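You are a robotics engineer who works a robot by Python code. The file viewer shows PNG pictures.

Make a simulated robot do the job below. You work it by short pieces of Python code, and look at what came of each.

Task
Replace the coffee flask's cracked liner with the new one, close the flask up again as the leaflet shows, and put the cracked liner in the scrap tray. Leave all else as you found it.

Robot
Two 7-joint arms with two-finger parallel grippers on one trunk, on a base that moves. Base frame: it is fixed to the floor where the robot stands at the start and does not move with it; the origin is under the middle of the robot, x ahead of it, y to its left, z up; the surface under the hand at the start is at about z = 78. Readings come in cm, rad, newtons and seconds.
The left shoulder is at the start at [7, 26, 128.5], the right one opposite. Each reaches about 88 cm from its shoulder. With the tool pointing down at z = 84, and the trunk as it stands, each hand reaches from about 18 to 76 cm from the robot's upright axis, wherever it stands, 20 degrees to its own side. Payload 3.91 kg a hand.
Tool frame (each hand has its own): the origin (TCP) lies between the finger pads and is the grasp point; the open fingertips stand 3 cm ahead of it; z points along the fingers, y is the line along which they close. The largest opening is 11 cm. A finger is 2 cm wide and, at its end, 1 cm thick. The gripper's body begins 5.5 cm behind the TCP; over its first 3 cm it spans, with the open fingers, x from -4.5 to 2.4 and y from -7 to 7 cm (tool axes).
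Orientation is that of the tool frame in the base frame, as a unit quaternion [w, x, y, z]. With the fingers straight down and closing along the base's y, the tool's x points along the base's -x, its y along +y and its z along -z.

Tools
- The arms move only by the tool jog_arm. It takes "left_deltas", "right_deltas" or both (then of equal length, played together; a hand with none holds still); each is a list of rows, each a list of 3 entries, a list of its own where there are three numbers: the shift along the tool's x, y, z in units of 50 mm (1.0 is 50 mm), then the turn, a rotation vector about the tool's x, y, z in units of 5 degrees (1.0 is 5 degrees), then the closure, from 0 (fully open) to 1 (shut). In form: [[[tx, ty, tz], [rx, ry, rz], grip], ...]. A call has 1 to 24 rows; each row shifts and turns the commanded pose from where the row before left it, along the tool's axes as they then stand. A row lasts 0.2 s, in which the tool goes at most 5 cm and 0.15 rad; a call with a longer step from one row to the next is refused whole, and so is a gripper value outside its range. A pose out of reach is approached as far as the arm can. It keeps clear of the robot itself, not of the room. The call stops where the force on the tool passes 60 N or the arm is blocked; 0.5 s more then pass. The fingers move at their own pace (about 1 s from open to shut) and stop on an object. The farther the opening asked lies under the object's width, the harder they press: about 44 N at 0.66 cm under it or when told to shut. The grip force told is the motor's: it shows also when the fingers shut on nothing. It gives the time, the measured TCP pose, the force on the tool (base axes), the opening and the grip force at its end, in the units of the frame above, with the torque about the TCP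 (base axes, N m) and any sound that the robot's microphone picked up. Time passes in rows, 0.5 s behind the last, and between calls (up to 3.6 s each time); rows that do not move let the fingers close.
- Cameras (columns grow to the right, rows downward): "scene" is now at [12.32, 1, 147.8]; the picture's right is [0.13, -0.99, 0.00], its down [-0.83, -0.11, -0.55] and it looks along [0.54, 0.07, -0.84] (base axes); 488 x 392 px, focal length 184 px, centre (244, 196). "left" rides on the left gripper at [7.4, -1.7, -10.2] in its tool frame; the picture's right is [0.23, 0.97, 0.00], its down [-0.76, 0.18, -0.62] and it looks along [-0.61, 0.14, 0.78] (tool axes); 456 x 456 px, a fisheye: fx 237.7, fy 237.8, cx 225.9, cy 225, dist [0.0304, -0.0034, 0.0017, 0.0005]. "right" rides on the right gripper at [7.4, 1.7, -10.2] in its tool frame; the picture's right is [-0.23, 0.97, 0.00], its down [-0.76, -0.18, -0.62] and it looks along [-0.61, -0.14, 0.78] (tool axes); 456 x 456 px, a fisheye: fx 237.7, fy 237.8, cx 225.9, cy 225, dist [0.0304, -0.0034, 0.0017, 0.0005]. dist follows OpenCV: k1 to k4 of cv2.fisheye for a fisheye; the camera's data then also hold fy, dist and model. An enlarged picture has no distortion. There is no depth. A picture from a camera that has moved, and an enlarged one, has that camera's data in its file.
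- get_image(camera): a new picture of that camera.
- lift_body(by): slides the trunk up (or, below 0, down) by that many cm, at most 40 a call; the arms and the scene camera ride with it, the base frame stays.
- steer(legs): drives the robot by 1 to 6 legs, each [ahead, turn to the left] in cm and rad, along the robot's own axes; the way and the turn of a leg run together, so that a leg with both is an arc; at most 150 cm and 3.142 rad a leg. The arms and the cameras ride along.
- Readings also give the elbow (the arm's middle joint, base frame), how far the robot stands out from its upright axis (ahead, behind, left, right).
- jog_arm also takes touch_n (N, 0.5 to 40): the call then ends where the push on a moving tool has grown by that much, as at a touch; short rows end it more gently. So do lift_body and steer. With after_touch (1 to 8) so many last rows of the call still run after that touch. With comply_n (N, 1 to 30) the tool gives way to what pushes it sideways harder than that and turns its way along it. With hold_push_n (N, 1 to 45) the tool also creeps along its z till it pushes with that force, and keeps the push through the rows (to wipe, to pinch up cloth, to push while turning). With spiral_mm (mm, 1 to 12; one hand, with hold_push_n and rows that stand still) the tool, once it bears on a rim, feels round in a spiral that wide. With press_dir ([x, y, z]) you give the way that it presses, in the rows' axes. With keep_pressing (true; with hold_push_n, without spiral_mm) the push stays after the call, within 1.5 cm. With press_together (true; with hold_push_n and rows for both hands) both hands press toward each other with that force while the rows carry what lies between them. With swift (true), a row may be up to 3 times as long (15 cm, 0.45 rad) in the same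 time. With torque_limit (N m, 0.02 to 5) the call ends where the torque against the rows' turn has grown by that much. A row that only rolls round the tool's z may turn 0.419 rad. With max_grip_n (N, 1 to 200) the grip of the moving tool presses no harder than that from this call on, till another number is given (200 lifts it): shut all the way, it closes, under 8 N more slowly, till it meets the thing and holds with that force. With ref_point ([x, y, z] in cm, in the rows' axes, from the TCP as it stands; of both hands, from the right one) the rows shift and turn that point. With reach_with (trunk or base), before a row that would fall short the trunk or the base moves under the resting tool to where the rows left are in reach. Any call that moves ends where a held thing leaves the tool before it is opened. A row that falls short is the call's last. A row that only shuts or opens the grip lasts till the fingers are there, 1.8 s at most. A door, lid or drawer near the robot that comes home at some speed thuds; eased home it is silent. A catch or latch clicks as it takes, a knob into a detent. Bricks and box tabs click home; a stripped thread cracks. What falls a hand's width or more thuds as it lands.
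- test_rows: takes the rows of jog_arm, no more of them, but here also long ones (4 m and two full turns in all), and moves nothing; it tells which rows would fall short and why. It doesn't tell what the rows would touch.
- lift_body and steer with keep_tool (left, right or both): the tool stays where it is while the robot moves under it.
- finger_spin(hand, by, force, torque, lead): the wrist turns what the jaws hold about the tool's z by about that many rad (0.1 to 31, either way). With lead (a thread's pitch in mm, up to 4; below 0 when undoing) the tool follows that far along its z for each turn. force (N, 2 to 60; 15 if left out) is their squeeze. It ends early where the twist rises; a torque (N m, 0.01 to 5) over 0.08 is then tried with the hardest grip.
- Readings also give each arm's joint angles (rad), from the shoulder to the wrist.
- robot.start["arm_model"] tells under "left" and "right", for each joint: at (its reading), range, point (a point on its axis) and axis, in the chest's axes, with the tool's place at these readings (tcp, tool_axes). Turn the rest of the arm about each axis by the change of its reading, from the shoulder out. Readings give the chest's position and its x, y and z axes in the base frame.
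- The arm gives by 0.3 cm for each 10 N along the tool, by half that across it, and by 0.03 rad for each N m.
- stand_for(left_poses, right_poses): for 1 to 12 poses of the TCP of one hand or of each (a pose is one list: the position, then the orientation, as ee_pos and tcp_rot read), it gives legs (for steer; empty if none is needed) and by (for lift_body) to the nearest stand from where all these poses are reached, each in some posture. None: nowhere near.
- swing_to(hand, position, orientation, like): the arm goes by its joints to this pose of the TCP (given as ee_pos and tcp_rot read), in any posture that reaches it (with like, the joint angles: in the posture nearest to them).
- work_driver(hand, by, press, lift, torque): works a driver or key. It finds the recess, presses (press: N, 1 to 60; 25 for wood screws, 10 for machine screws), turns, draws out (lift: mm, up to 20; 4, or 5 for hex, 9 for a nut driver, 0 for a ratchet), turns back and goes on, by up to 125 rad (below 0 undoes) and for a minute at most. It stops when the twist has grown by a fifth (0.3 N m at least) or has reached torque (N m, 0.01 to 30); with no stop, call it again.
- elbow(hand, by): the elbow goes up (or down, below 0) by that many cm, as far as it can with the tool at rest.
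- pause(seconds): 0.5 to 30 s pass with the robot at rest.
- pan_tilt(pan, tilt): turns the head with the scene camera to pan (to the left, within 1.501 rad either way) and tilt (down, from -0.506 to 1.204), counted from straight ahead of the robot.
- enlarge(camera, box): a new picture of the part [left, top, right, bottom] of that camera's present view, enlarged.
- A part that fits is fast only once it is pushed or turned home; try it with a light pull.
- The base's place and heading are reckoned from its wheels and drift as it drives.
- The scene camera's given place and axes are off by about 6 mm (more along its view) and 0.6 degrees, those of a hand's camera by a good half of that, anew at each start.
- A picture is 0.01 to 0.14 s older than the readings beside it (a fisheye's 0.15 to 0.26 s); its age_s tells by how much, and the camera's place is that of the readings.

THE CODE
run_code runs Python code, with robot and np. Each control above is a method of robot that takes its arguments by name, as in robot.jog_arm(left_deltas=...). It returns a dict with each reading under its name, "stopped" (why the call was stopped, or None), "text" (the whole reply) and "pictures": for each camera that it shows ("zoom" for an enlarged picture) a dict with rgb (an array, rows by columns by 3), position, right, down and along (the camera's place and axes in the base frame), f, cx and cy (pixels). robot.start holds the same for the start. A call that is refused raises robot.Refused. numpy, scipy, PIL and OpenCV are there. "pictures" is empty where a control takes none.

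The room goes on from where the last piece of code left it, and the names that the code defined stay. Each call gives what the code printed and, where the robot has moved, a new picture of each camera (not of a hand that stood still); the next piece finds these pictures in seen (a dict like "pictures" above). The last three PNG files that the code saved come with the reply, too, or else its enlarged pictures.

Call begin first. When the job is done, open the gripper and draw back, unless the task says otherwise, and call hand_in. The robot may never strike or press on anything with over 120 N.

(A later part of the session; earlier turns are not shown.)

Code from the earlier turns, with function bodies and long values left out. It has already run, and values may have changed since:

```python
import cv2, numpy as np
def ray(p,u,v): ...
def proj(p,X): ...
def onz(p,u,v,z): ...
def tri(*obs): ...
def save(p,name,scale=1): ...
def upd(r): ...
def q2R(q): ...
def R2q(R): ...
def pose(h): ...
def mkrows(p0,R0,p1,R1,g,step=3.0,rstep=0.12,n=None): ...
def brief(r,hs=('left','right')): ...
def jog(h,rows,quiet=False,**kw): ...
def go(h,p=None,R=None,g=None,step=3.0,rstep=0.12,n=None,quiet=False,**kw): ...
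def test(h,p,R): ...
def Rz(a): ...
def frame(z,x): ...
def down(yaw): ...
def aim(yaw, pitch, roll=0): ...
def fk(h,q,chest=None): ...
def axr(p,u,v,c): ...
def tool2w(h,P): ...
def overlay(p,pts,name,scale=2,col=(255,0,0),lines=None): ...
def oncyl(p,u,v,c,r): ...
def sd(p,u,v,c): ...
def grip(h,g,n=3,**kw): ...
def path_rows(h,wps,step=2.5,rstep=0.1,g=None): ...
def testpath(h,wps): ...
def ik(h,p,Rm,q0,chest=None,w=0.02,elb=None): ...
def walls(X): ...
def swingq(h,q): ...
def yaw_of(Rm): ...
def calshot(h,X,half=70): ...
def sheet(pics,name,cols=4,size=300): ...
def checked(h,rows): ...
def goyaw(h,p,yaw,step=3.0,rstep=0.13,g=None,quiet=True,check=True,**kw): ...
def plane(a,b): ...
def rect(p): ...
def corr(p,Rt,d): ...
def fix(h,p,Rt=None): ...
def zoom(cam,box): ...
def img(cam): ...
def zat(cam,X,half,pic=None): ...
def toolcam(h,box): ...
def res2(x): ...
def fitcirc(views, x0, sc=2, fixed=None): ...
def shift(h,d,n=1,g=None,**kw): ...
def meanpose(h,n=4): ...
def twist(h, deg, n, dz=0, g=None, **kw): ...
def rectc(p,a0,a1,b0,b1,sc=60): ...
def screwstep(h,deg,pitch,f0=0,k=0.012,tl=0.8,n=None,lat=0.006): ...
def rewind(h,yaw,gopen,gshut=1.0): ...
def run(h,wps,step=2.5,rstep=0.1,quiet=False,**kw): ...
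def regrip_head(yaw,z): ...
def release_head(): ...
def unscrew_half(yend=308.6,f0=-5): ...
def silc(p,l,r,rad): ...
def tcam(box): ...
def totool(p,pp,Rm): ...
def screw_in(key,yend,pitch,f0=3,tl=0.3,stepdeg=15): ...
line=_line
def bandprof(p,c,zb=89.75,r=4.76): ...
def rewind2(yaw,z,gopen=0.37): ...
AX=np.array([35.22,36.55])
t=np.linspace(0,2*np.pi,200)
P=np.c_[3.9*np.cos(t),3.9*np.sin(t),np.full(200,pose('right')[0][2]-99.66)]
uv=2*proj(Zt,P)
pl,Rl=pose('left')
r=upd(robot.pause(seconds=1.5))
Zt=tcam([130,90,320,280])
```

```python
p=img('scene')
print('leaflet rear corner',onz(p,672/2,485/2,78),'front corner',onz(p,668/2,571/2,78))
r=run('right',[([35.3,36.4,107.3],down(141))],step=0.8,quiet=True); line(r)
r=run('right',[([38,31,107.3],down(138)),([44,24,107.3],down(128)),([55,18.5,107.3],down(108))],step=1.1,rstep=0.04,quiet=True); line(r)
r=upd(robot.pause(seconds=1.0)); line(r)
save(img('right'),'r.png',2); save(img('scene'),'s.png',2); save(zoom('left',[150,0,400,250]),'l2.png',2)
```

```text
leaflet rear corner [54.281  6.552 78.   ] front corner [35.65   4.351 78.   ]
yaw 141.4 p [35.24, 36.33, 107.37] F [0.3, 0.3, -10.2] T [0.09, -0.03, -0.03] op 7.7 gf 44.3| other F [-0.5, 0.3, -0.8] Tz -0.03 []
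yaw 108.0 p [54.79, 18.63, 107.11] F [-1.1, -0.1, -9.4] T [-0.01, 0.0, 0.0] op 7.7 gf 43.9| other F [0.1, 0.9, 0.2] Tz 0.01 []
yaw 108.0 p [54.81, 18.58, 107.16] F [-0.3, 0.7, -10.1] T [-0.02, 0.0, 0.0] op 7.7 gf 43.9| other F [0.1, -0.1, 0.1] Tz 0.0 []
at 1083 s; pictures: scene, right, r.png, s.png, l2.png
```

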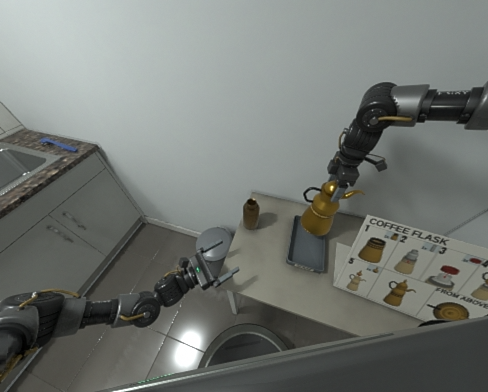

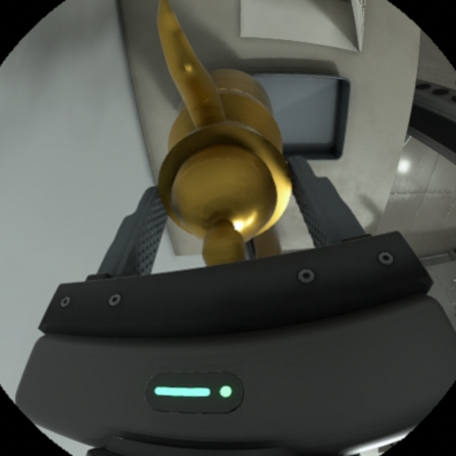

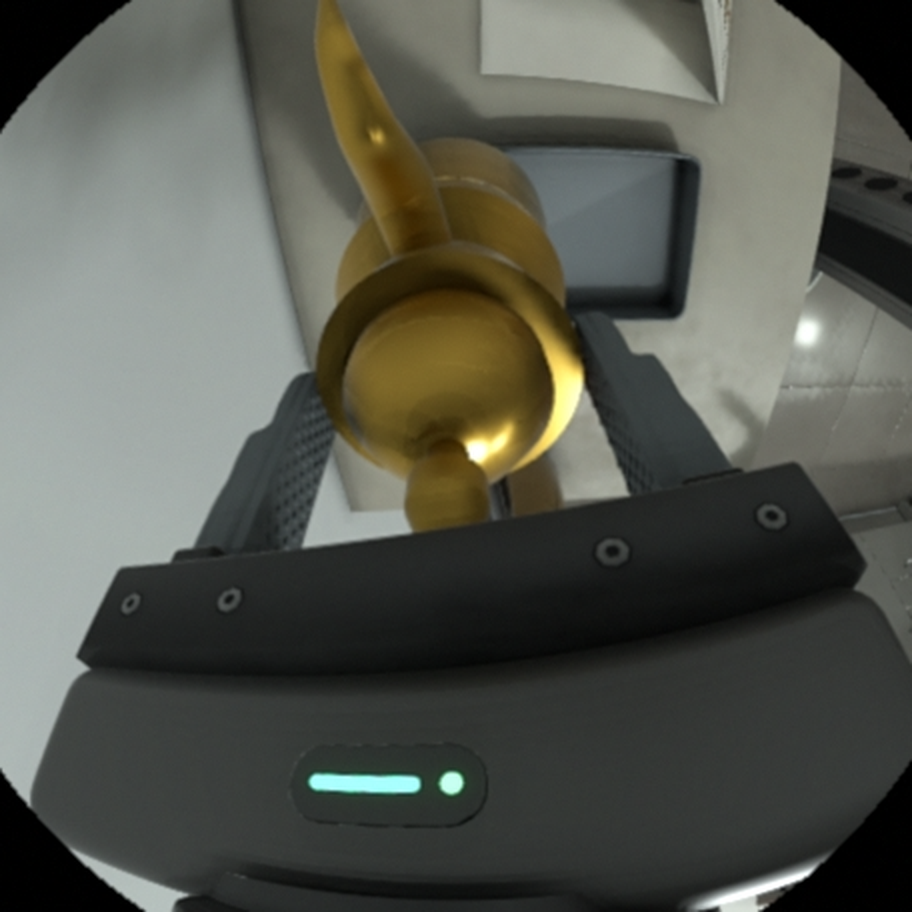

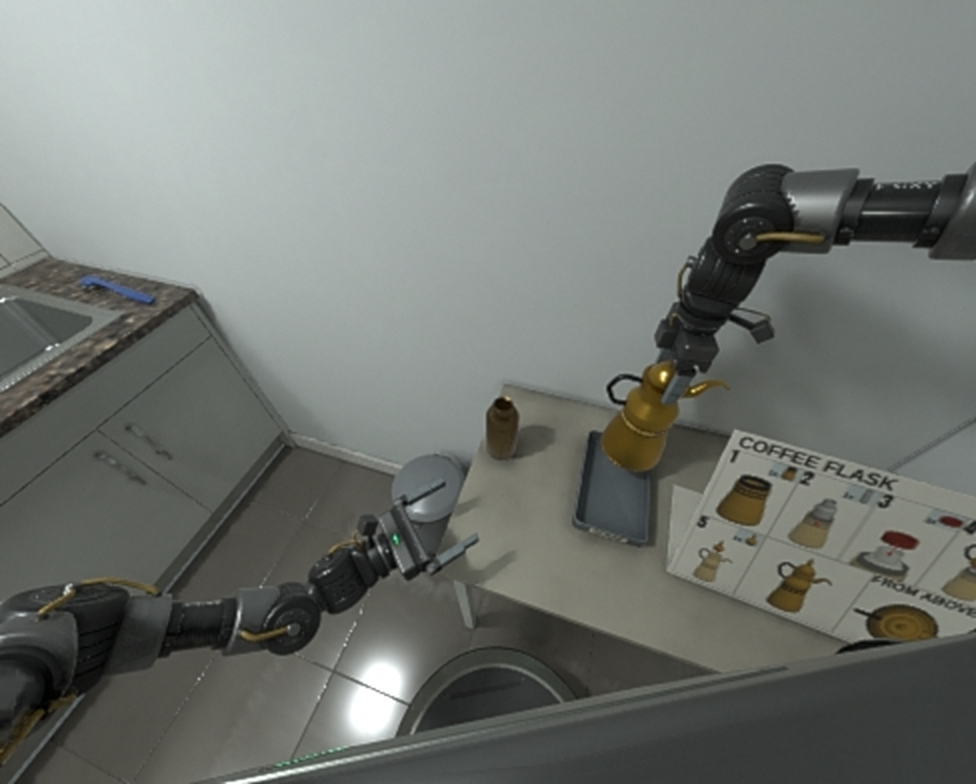

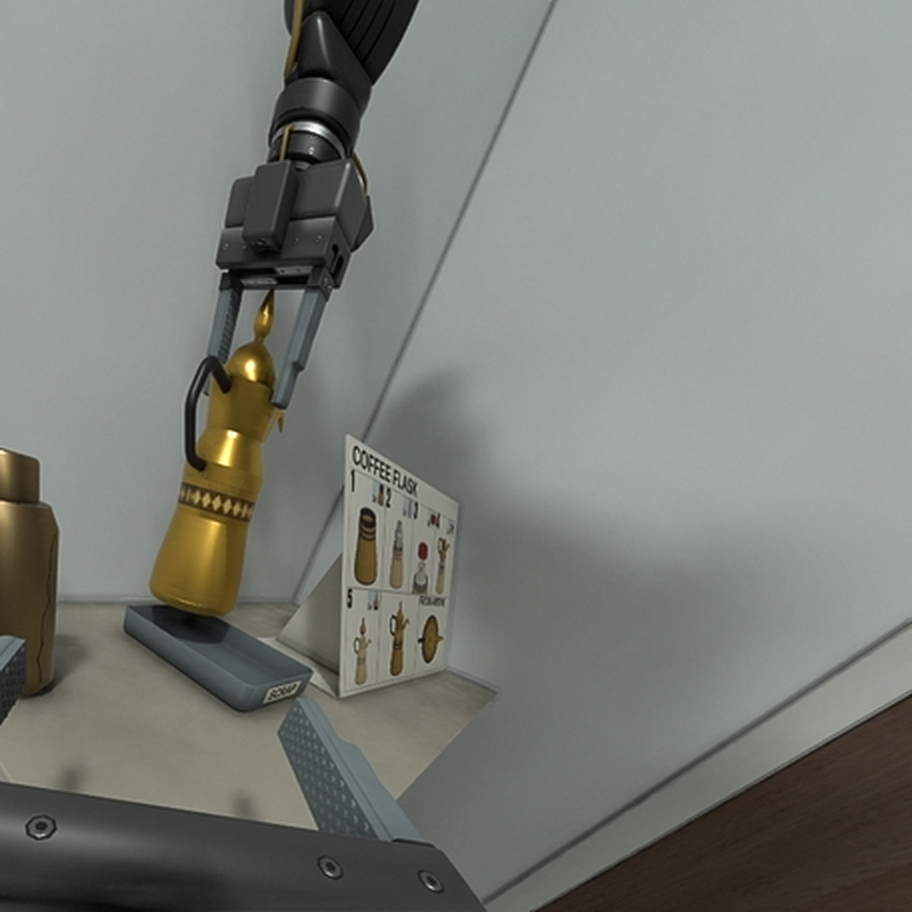

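```python
p=img('right')
for uv in [(481,73),(481,2),(720,101),(240,20),(265,170),(305,350)]:
    print(uv,np.round(onz(p,uv[0]/2,uv[1]/2,78.2),1))
print('leaflet top-left',tri((img('scene'),735/2,429/2),(zoom('left',[150,0,400,250]),345/2,434/2)))
testpath('right',[([60.5,13,107.3],down(100)),([62.3,5,107.3],down(97)),([63.2,-1.5,107.3],down(97)),([63.2,-1.5,101.5],down(97))])
```

```text
(481, 73) [53.6  7.3 78.2]
(481, 2) [54.1  1.7 78.2]
(720, 101) [34.5  5.4 78.2]
(240, 20) [71.9  2.8 78.2]
(265, 170) [69.9 15.3 78.2]
(305, 350) [67.3 31.6 78.2]
leaflet top-left (array([ 50.334,   6.056, 105.029]), [0.25, 0.25])
7 every row is in reach
at 1083 s; pictures: scene, 1213_zoom.png
```

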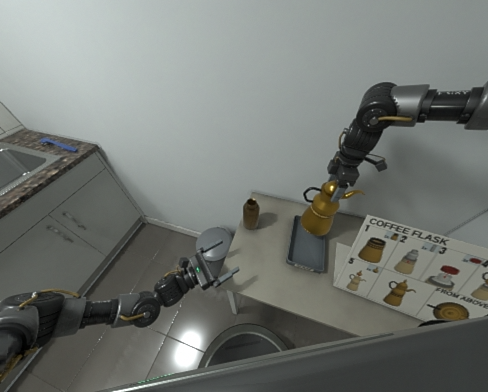

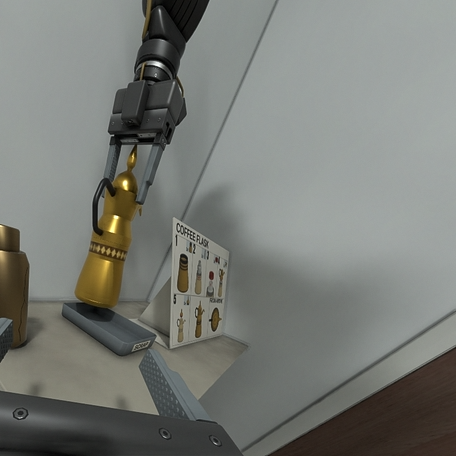

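```python
r=run('right',[([60.5,13,107.3],down(100)),([62.2,5,107.3],down(97)),([63.2,-1.5,107.3],down(97))],step=0.9,rstep=0.04,quiet=True,touch_n=8); line(r)
r=upd(robot.pause(seconds=1.0)); line(r)
save(img('right'),'r.png',2); save(zat('scene',[63,-1.5,100],70),'s.png',2); save(zoom('left',[200,20,380,200]),'l2.png',2)
```

```text
yaw 96.5 p [63.15, -1.59, 107.31] F [0.3, 0.1, -8.8] T [0.01, -0.03, 0.01] op 7.7 gf 43.8| other F [0.1, -1.4, 0.4] Tz -0.01 []
yaw 96.5 p [63.13, -1.57, 107.31] F [0.0, 0.0, -9.0] T [0.02, 0.0, 0.02] op 7.7 gf 44.1| other F [-0.2, 0.0, -0.7] Tz -0.02 []
at 1094 s; pictures: scene, right, r.png, s.png, l2.png
```

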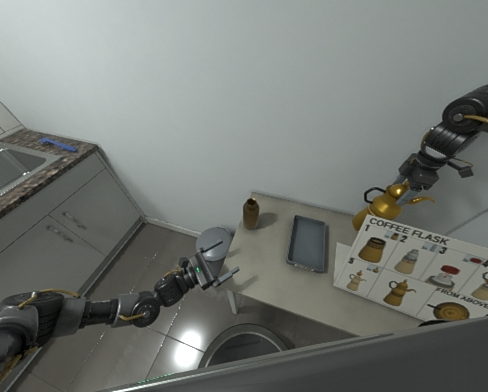

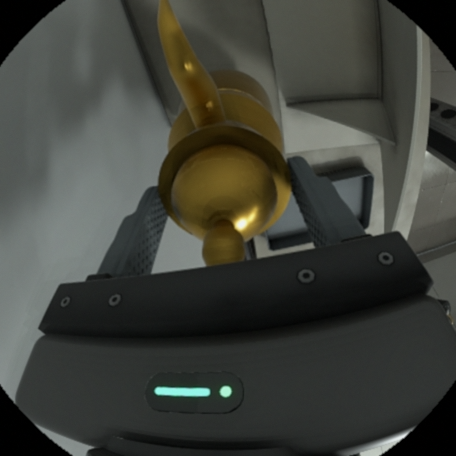

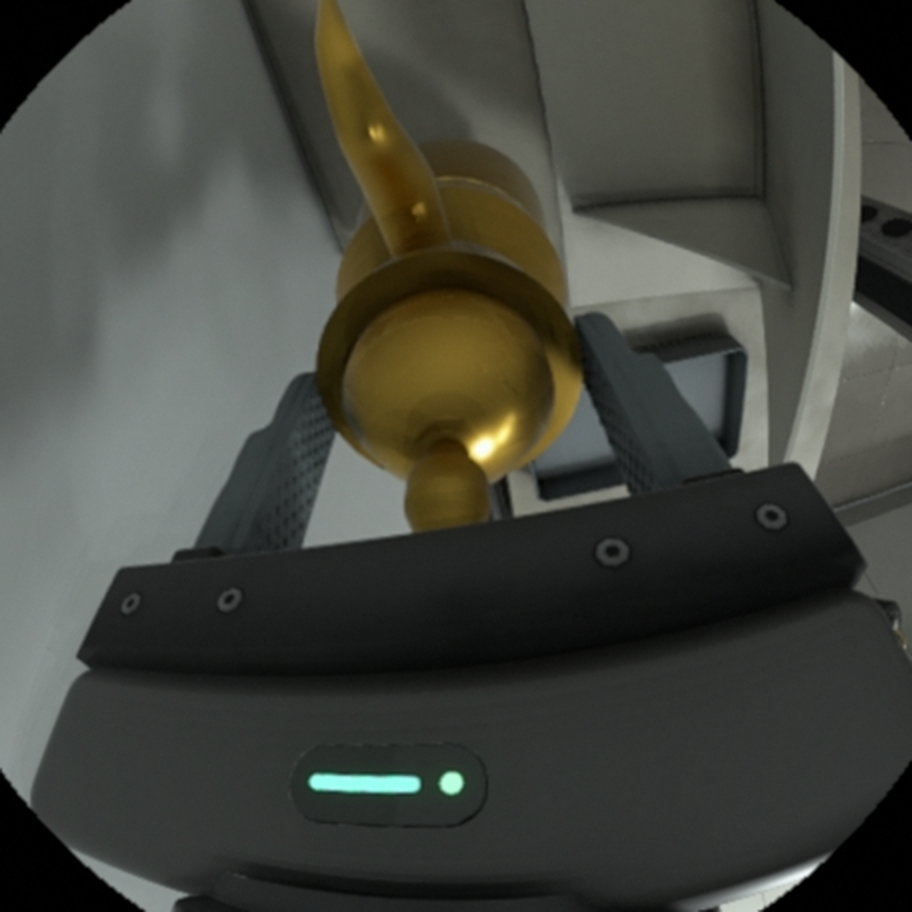

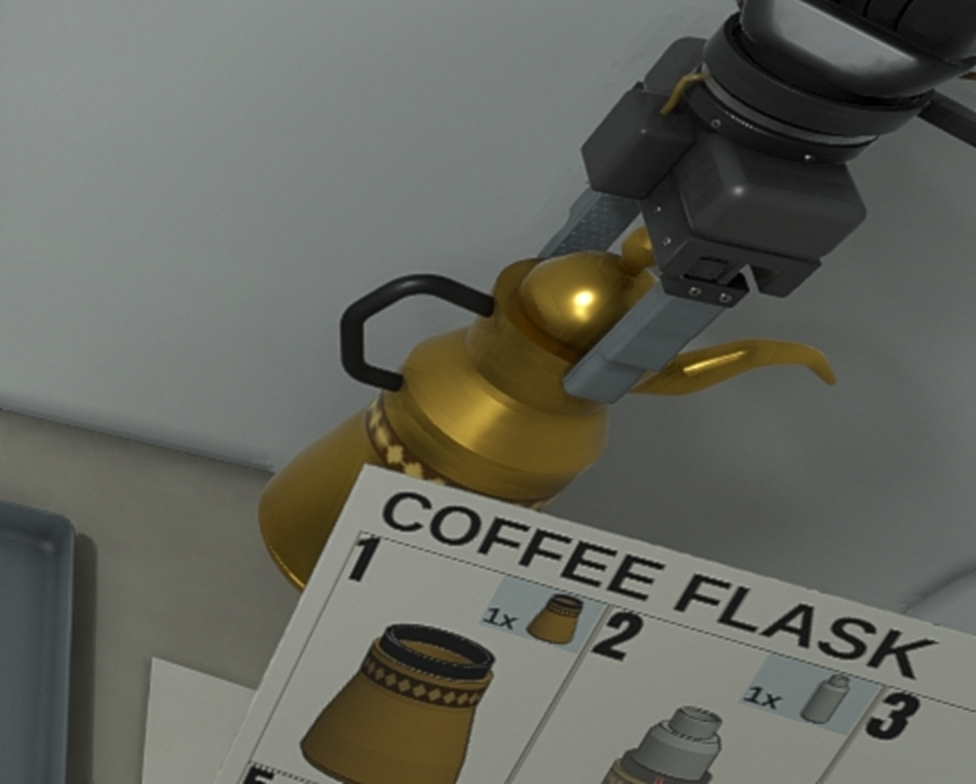

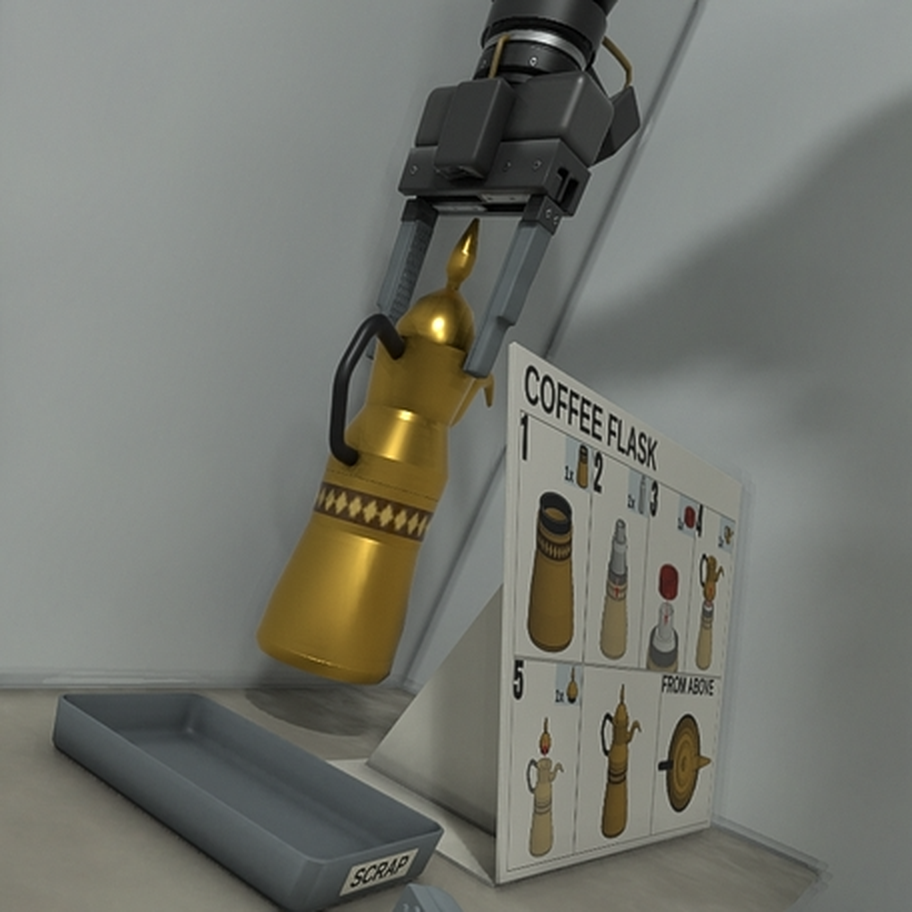

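```python
r=run('right',[([63.2,-1.5,102.9],down(97))],step=0.8,quiet=True,touch_n=6); line(r)
r=shift('right',[0,0,-1.4],12,touch_n=6,quiet=True); line(r)
r=upd(robot.pause(seconds=0.8)); line(r)
```

```text
yaw 97.1 p [63.33, -1.55, 102.91] F [-0.5, 0.3, -9.2] T [0.03, -0.02, -0.01] op 7.7 gf 43.7| other F [0.5, 0.4, -0.4] Tz -0.03 []
yaw 97.1 p [63.26, -1.6, 101.67] F [-0.5, 0.2, -8.6] T [-0.04, 0.01, -0.02] op 7.7 gf 44.2| other F [-0.2, 0.0, 0.2] Tz 0.0 []
yaw 97.1 p [63.27, -1.6, 101.67] F [-0.3, 0.6, -7.2] T [-0.05, 0.01, 0.01] op 7.7 gf 43.8| other F [-0.2, -0.8, 1.1] Tz -0.02 []
at 1100 s; pictures: scene, right
```

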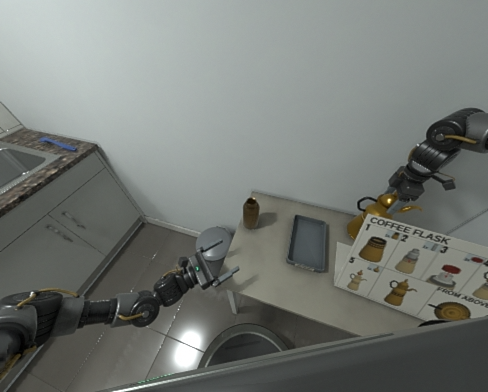

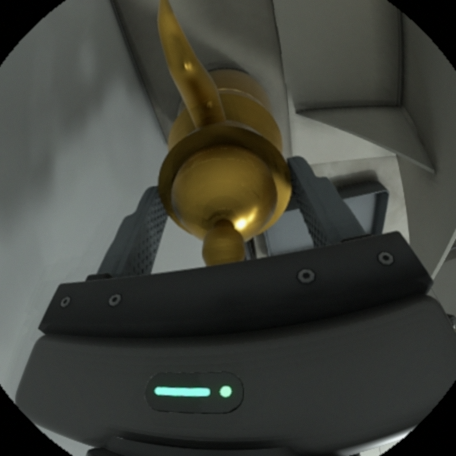

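```python
for i in range(6):
    r=shift('right',[0,0,-0.1],1,quiet=True); r=upd(robot.pause(seconds=0.6)); line(r)
    if r['right_contact_force'][2]>-1.5: break
```

```text
yaw 97.1 p [63.23, -1.62, 101.66] F [0.1, -0.1, -4.2] T [0.0, -0.03, -0.01] op 7.7 gf 43.9| other F [-0.7, -1.0, 0.3] Tz 0.02 []
yaw 97.1 p [63.25, -1.67, 101.83] F [-1.1, -0.7, -2.8] T [-0.03, -0.04, -0.03] op 7.7 gf 44.0| other F [-0.4, -0.1, -0.7] Tz 0.01 []
yaw 97.1 p [63.21, -1.47, 101.71] F [-0.2, -1.7, 0.2] T [-0.01, -0.07, 0.0] op 7.7 gf 43.5| other F [-0.1, -0.1, -0.2] Tz -0.01 []
at 1103 s; pictures: scene
```

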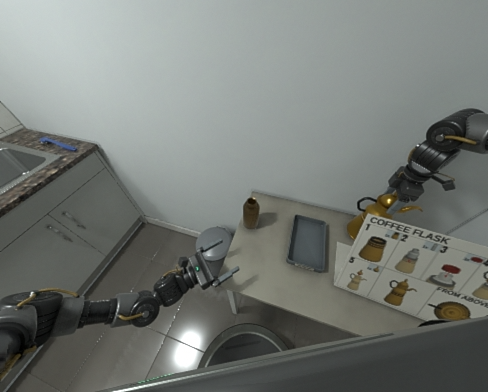

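```python
r=grip('right',0.16,4,quiet=True); line(r)
testpath('right',[([63.2,-1.5,112],down(97)),([58,12,112],down(105))])
r=run('right',[([63.2,-1.5,112],down(97))],step=1.2,quiet=True,touch_n=6); line(r)
save(img('right'),'r.png',2); save(zoom('left',[200,20,380,200]),'l2.png',2)
```

```text
yaw 97.1 p [63.28, -1.62, 101.74] F [0.9, 0.7, -0.4] T [-0.02, 0.03, 0.02] op 9.22 gf 0.0| other F [0.3, 0.1, 0.3] Tz 0.02 []
5 every row is in reach
yaw 97.0 p [63.17, -1.19, 111.75] F [0.0, -0.3, 0.0] T [-0.03, 0.0, -0.02] op 9.22 gf 0.0| other F [-0.2, 0.0, 0.1] Tz -0.01 []
at 1110 s; pictures: scene, right, r.png, l2.png
```

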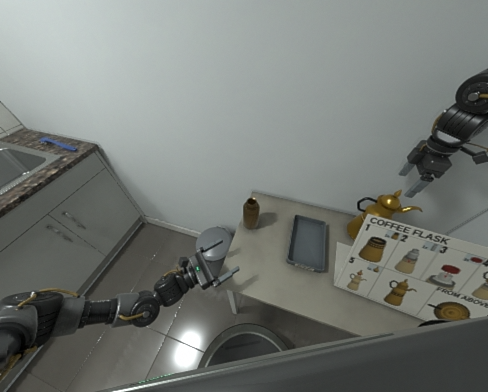

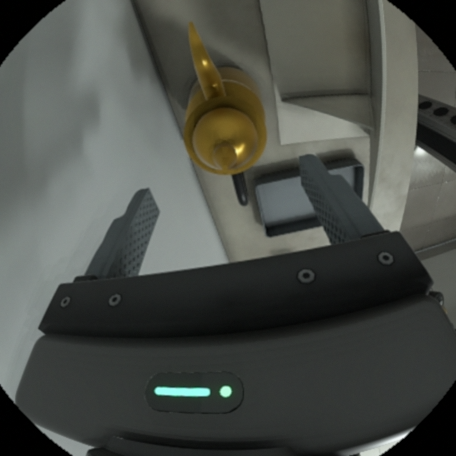

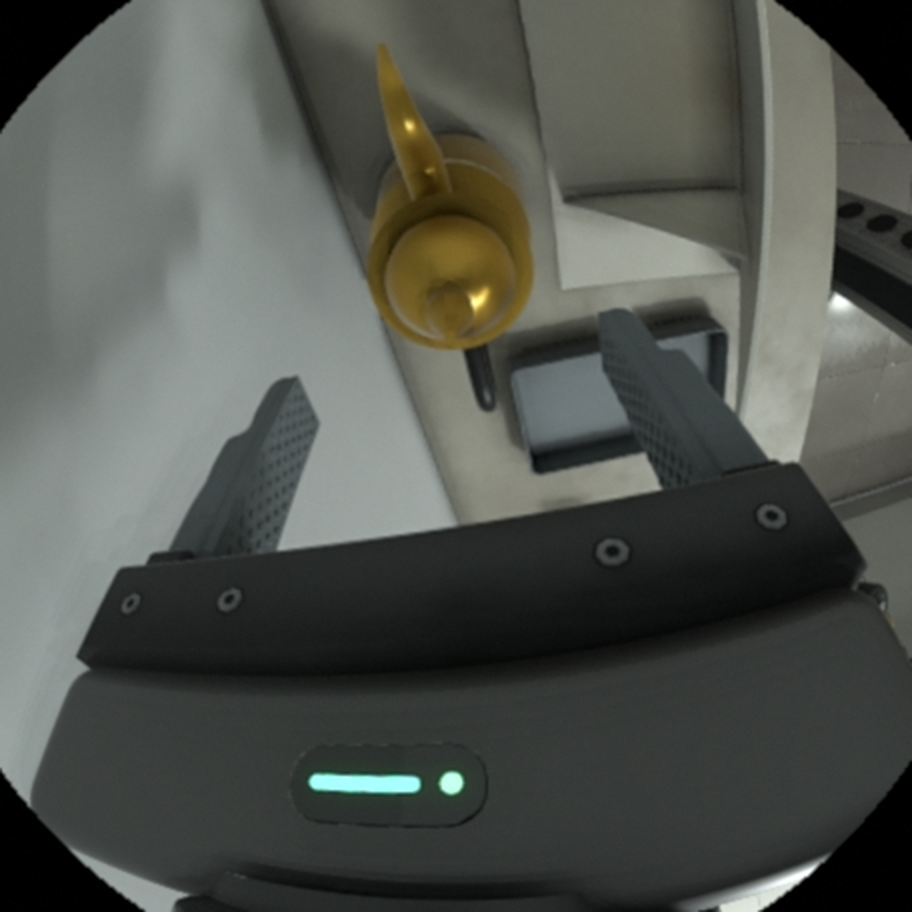

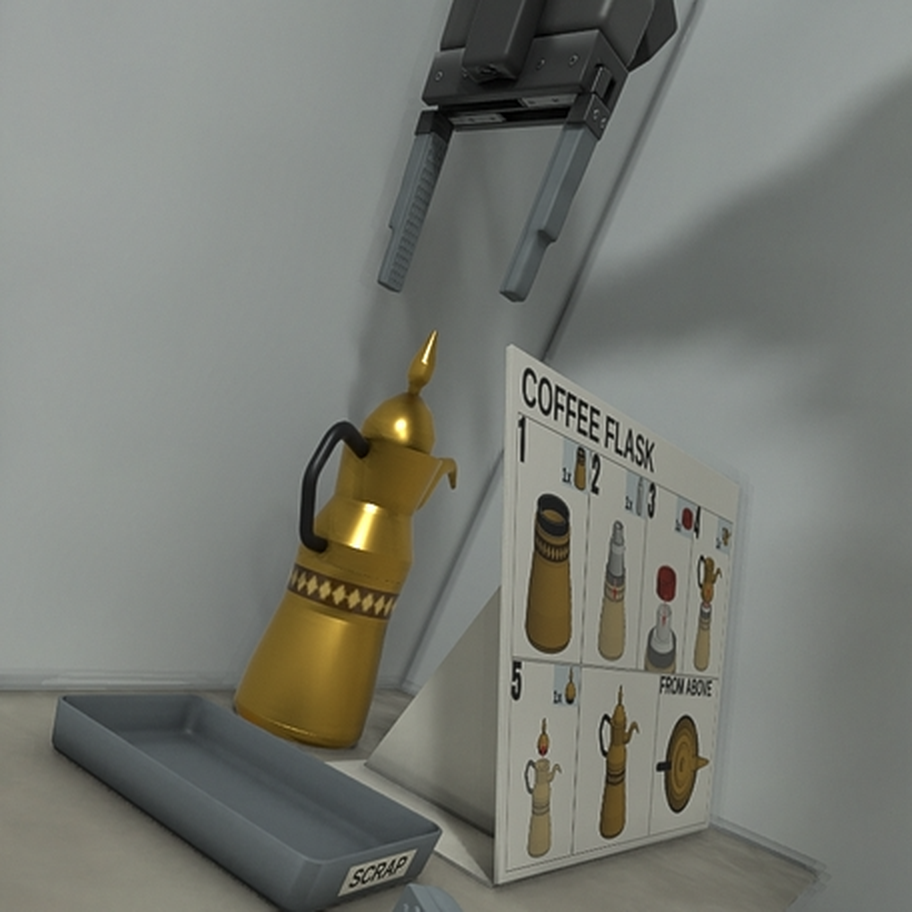

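```python
r=run('right',[([58,12,112],down(105)),([50,30,109],down(150)),([44.8,44.7,105],down(170))],step=2.2,quiet=True); line(r)
r=grip('right',0.4,3,quiet=True); line(r)
V3=zat('right',[44.8,44.7,94.75],50); save(V3,'v3.png',2)
t=np.linspace(0,2*np.pi,200); uv=2*proj(V3,np.c_[44.8+2.07*np.cos(t),44.7+2.07*np.sin(t),np.full(200,94.75)])
print(uv[:,0].min(),uv[:,0].max(),uv[:,1].min(),uv[:,1].max())
```

```text
yaw 170.4 p [44.42, 44.29, 104.97] F [0.4, -0.4, -0.6] T [-0.02, 0.01, -0.03] op 9.22 gf 0.1| other F [1.2, 0.0, 0.3] Tz 0.03 []
yaw 170.4 p [44.47, 44.43, 104.99] F [0.4, -0.4, 0.8] T [0.06, 0.02, 0.03] op 6.61 gf 0.0| other F [1.1, -0.2, 0.2] Tz -0.03 []
258.6492825530952 649.9247035913725 282.82422596810613 677.0597528914111
at 1117 s; pictures: scene, right, v3.png
```

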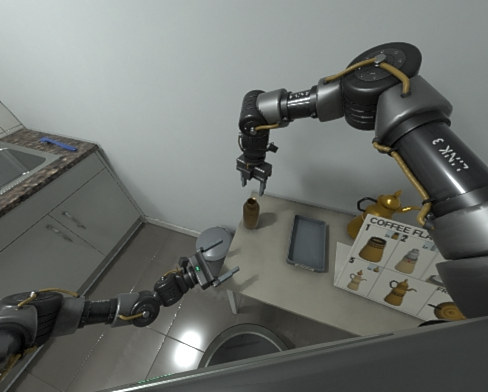

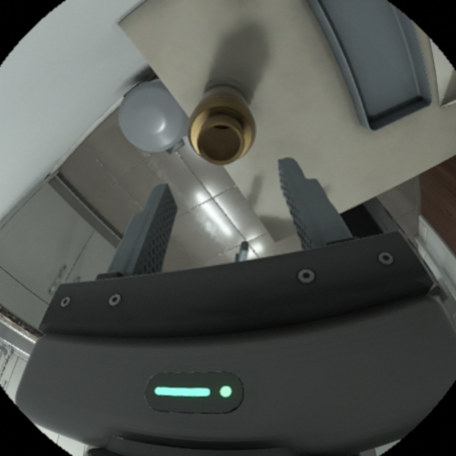

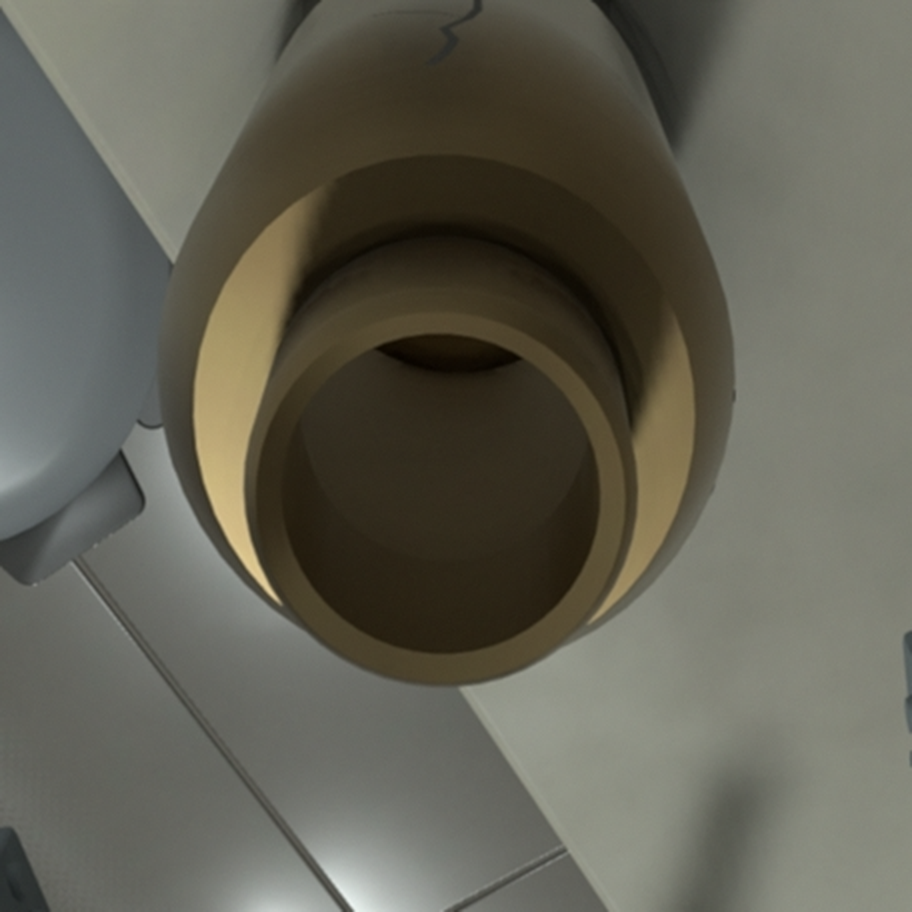

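```python
pts=[(284,500),(305,410),(375,348),(440,334),(520,358),(580,420),(599,500),(570,590),(510,640),(440,653),(360,630),(300,565)]
x,res=fitcirc([(V3,pts)],[44.8,44.7,94.75,1.7],fixed={2:94.75}); print(x,res)
LC=x[:2]
r=goyaw('right',[*LC,99],170,step=1.5,touch_n=4); line(r)
r=goyaw('right',[*LC,95.85],170,step=0.8,touch_n=3); line(r)
Zt=tcam([150,110,300,260]); save(Zt,'zt.png',2)
uv=2*proj(Zt,np.c_[x[3]*np.cos(t),x[3]*np.sin(t),np.full(200,pose('right')[0][2]-94.75)])
print(uv[:,0].min(),uv[:,0].max(),uv[:,1].min(),uv[:,1].max())
```

```text
[44.757 44.872 94.75   1.686] [-0.01  0.    0.01  0.01 -0.01 -0.   -0.01  0.01  0.01 -0.01  0.    0.  ]
yaw 169.8 p [44.6, 44.91, 99.1] F [-0.1, -0.7, -0.1] T [0.0, -0.04, -0.02] op 6.61 gf 0.0| other F [-0.5, -0.2, 0.6] Tz -0.01 []
yaw 170.2 p [44.99, 44.71, 95.73] F [-0.1, 0.8, 0.0] T [-0.01, 0.01, 0.05] op 6.61 gf 0.0| other F [0.0, 0.0, 0.1] Tz -0.02 []
282.8984699859244 626.4263281477944 430.4073164472413 720.2353047098871
at 1123 s; pictures: scene, right, zt.png
```

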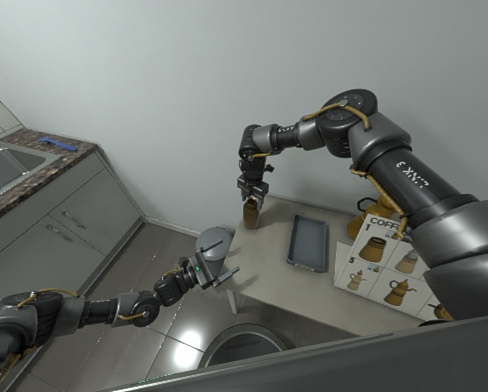

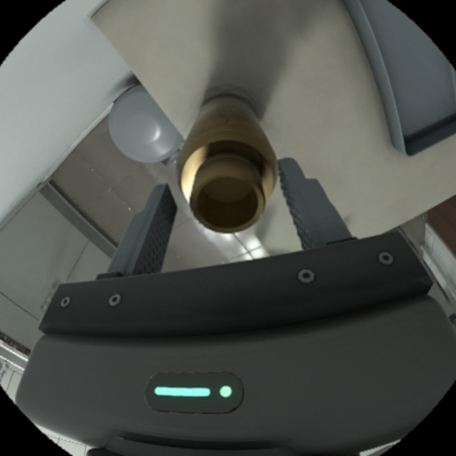

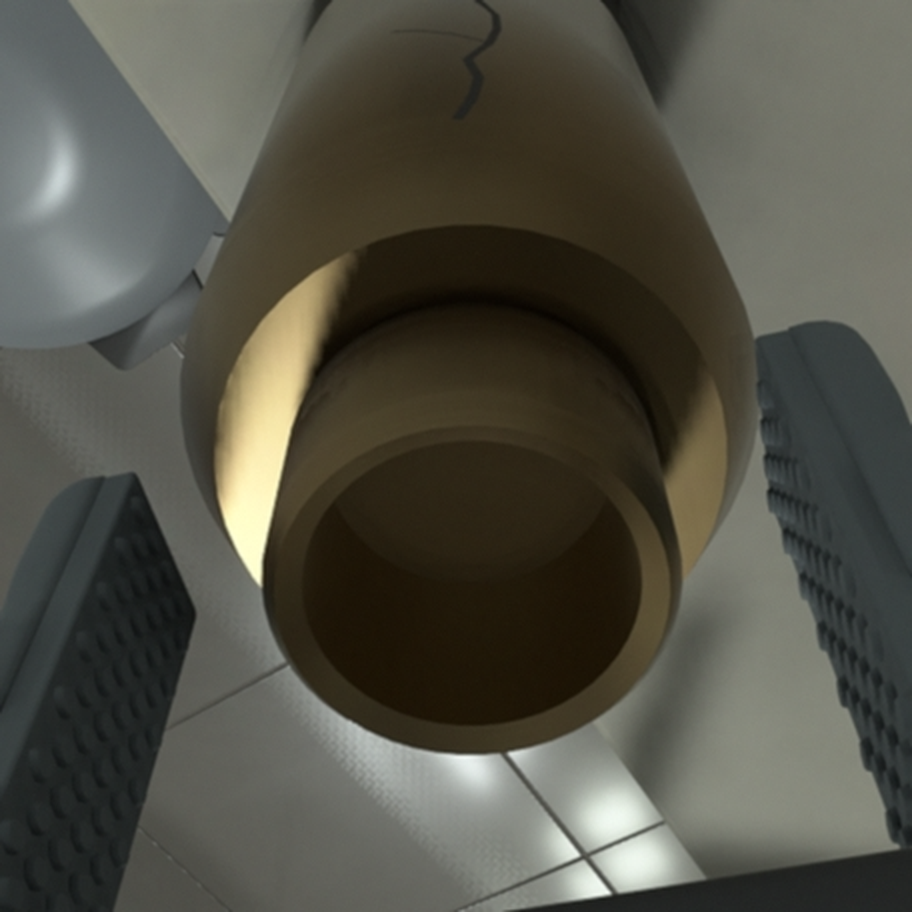

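```python
pts=[(303,590),(325,505),(390,455),(470,440),(550,455),(620,510),(641,585),(620,660),(550,710),(470,725),(390,708),(325,660)]
xt,res=fitcirc([(Zt,pts)],[0,0,1.1,1.69],fixed={3:1.686}); print(xt,res)
Rm=pose('right')[1]
r=shift('right',Rm@np.array([xt[0],xt[1],0]),2,quiet=True); line(r)
r=grip('right',1.0,7,max_grip_n=22,quiet=True); line(r)
r=shift('right',[0,0,1.5],4,quiet=True); line(r)
r=upd(robot.pause(seconds=0.8)); line(r)
save(zoom('left',[60,10,260,210]),'l2.png',2)
```

```text
[-0.113  0.146  0.973  1.686] [-0.02  0.02  0.01 -0.01 -0.01 -0.   -0.02  0.04 -0.   -0.02 -0.01  0.02]
yaw 170.2 p [44.92, 44.67, 95.89] F [0.3, 0.2, 0.4] T [0.01, -0.02, 0.01] op 6.61 gf 0.0| other F [-0.3, 0.1, -0.5] Tz -0.01 []
yaw 170.2 p [44.84, 44.54, 95.8] F [0.7, -0.3, 0.3] T [-0.02, -0.02, 0.0] op 4.1 gf 20.8| other F [-0.9, -0.1, 0.0] Tz 0.01 []
yaw 170.2 p [44.86, 44.68, 97.21] F [-0.4, -0.1, -1.0] T [0.0, -0.04, 0.0] op 4.1 gf 20.4| other F [-0.2, -0.4, 0.4] Tz -0.02 []
yaw 170.2 p [44.86, 44.71, 97.2] F [-0.5, 0.2, -1.9] T [-0.03, 0.01, -0.01] op 4.1 gf 20.9| other F [0.7, -0.5, 0.1] Tz -0.01 []
at 1128 s; pictures: scene, right, l2.png
```

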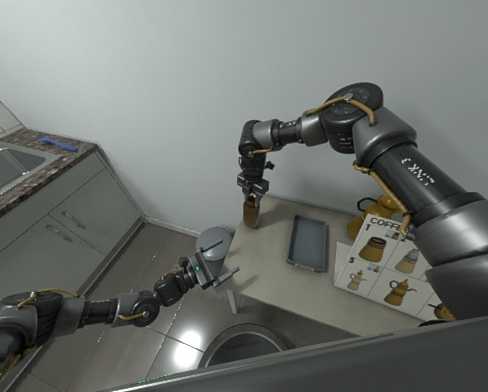

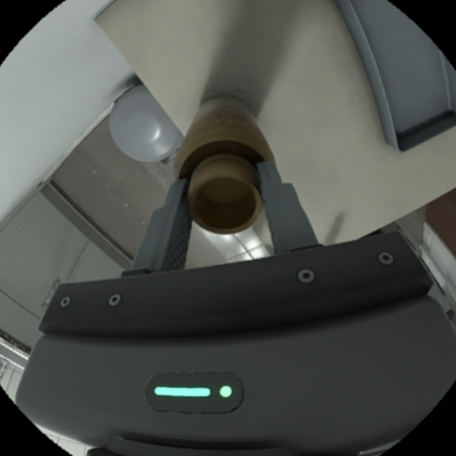

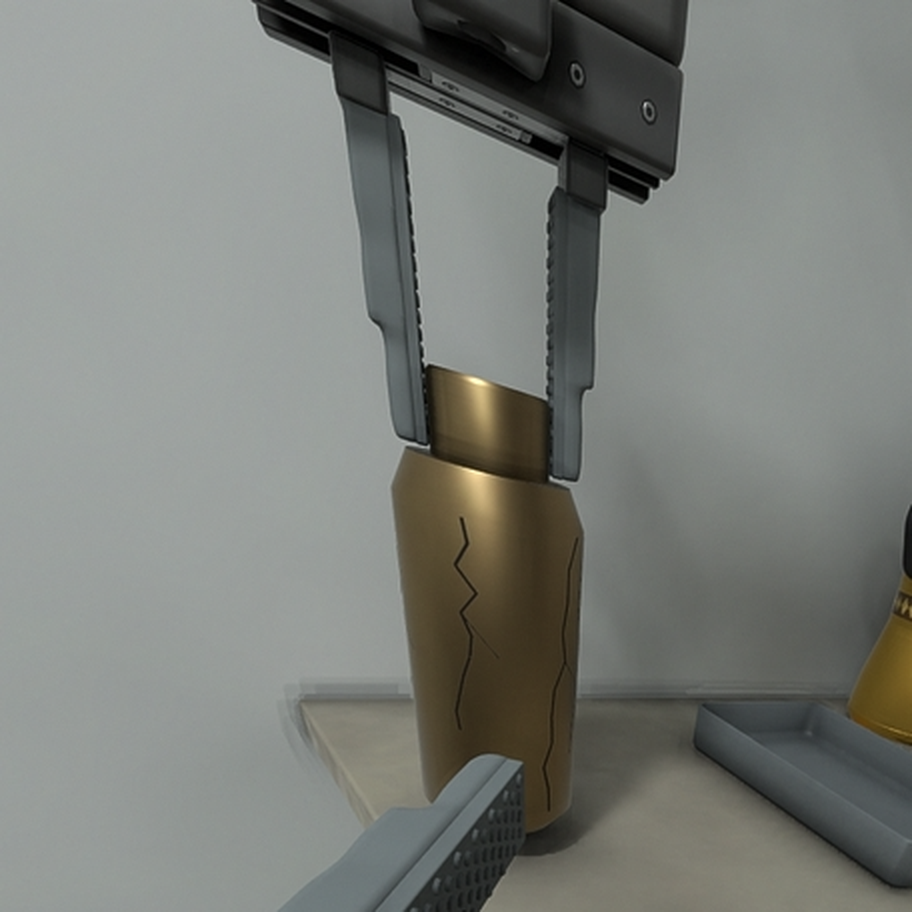

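```python
r=run('right',[([44.8,44.6,102],down(170)),([46,19.2,102],down(160))],step=1.5,quiet=True); line(r)
r=upd(robot.pause(seconds=0.6)); line(r)
P=img('right'); save(P,'r.png',2); S=zat('scene',[46,19,84],45); save(S,'s.png',2)
print(2*proj(P,[[46,19.2,78.3]]),2*proj(S,[[46,19.2,78.3]]))
```

```text
yaw 160.0 p [45.87, 19.01, 102.1] F [-0.4, 0.5, -2.7] T [0.02, 0.01, 0.02] op 4.1 gf 20.9| other F [0.5, 0.3, 0.5] Tz 0.01 []
yaw 160.0 p [45.88, 19.01, 102.08] F [-0.4, 0.1, -2.2] T [-0.02, -0.04, -0.01] op 4.1 gf 21.0| other F [-0.6, -0.9, -0.4] Tz 0.0 []
[[449.068 227.908]] [[443.07  457.279]]
at 1134 s; pictures: scene, right, r.png, s.png
```

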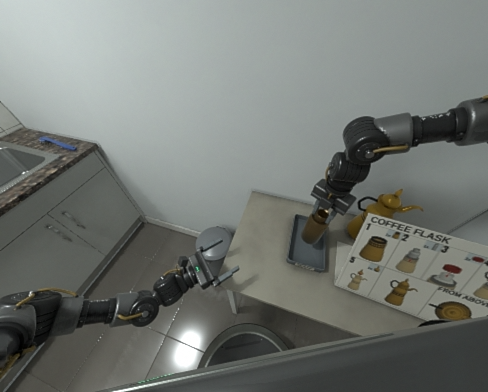

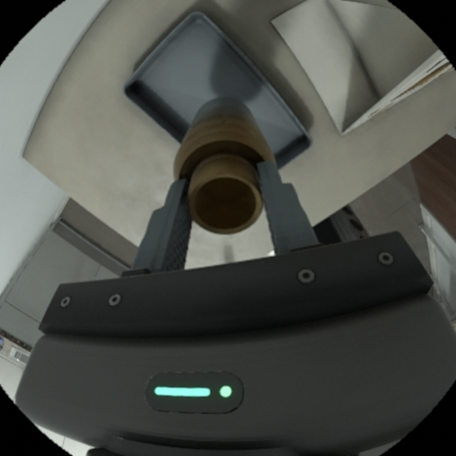

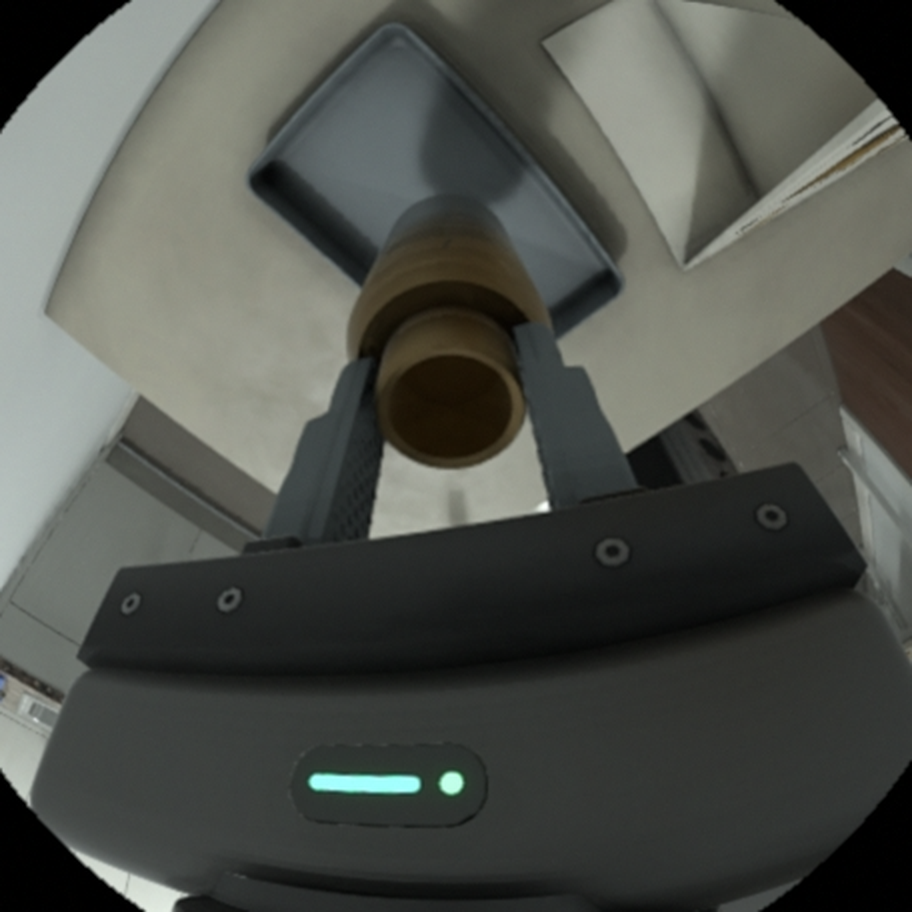

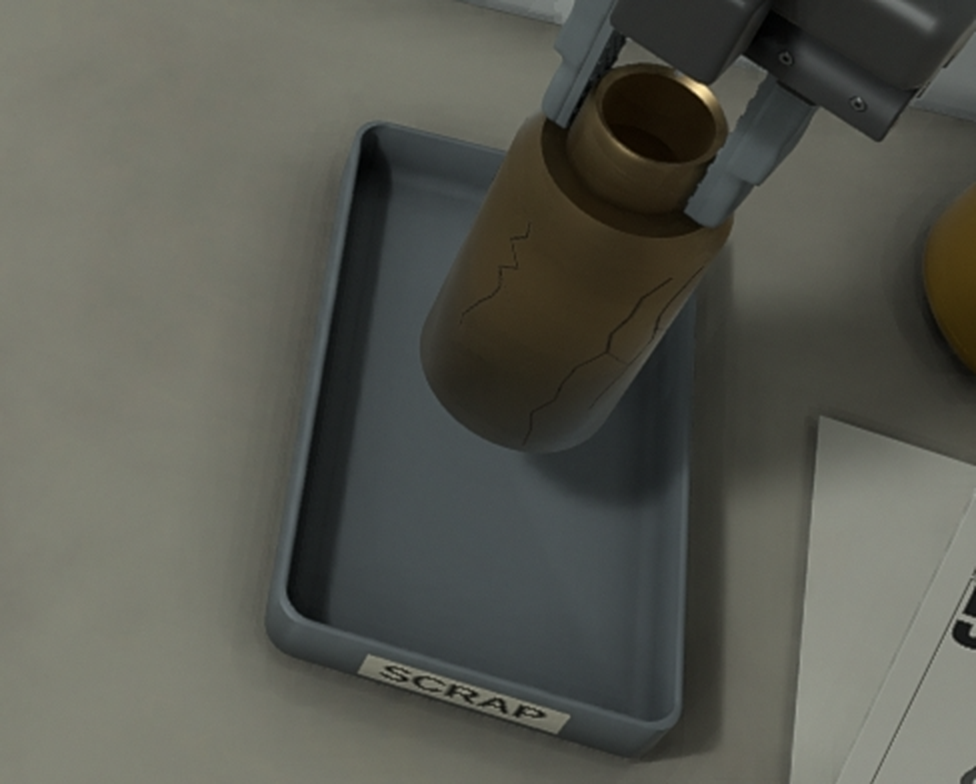

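```python
c=[onz(P,u/2,v/2,81) for u,v in [(248,182),(393,20),(626,284)]]; print(np.round(c,1)); cen=(c[0]+c[2])/2; print(cen)
r=run('right',[([cen[0],cen[1],102],down(160)),([cen[0],cen[1],97.2],down(160))],step=0.8,quiet=True,touch_n=4); line(r)
r=shift('right',[0,0,-1.6],16,touch_n=3,quiet=True); line(r)
r=upd(robot.pause(seconds=0.8)); line(r)
save(zat('scene',[46,19,84],45),'s.png',2)
```

```text
[[56.8 27.4 81. ]
 [59.2 14.3 81. ]
 [37.  10.5 81. ]]
[46.897 18.998 81.   ]
yaw 160.0 p [47.0, 18.97, 96.99] F [-0.2, -0.2, -1.9] T [0.02, -0.01, 0.02] op 4.1 gf 20.7| other F [-0.2, 0.1, -0.2] Tz -0.01 []
STOPPED: stopped in row 11 (right hand): the force on the tool changed by as much as was asked; the commanded pose now lies on the row's line, as far along as the tool got
right p [46.77, 19.03, 96.19] q [0.0, 0.985, -0.174, 0.004] F [-0.5, 0.7, -1.6] T [0.03, 0.02, -0.03] open 4.1 gf 21.1 elb [49.41, -1.35, 133.93] j [1.731, 0.759, -2.162, 1.972, -1.084, -0.082, 0.564]
  > right joints allow a turn about the tool's z of: [2.443, -3.491]
  > stopped in row 11 (right hand): the force on the tool changed by as much as was asked; the commanded pose now lies on the row's line, as far along as the tool got
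yaw 160.0 p [46.77, 19.03, 96.19] F [-0.5, 0.7, -1.6] T [0.03, 0.02, -0.03] op 4.1 gf 21.1| other F [0.7, -0.6, 0.3] Tz -0.01 ["stopped in row 11 (right hand): the force on the tool changed by as much as was asked; the commanded pose now lies on the row's line, as far along as the tool got"]
yaw 160.0 p [46.78, 19.03, 96.15] F [0.3, -0.8, -1.7] T [0.01, 0.01, -0.02] op 4.1 gf 21.5| other F [0.0, 0.0, 0.3] Tz -0.03 []
at 1140 s; pictures: scene, right, s.png
```

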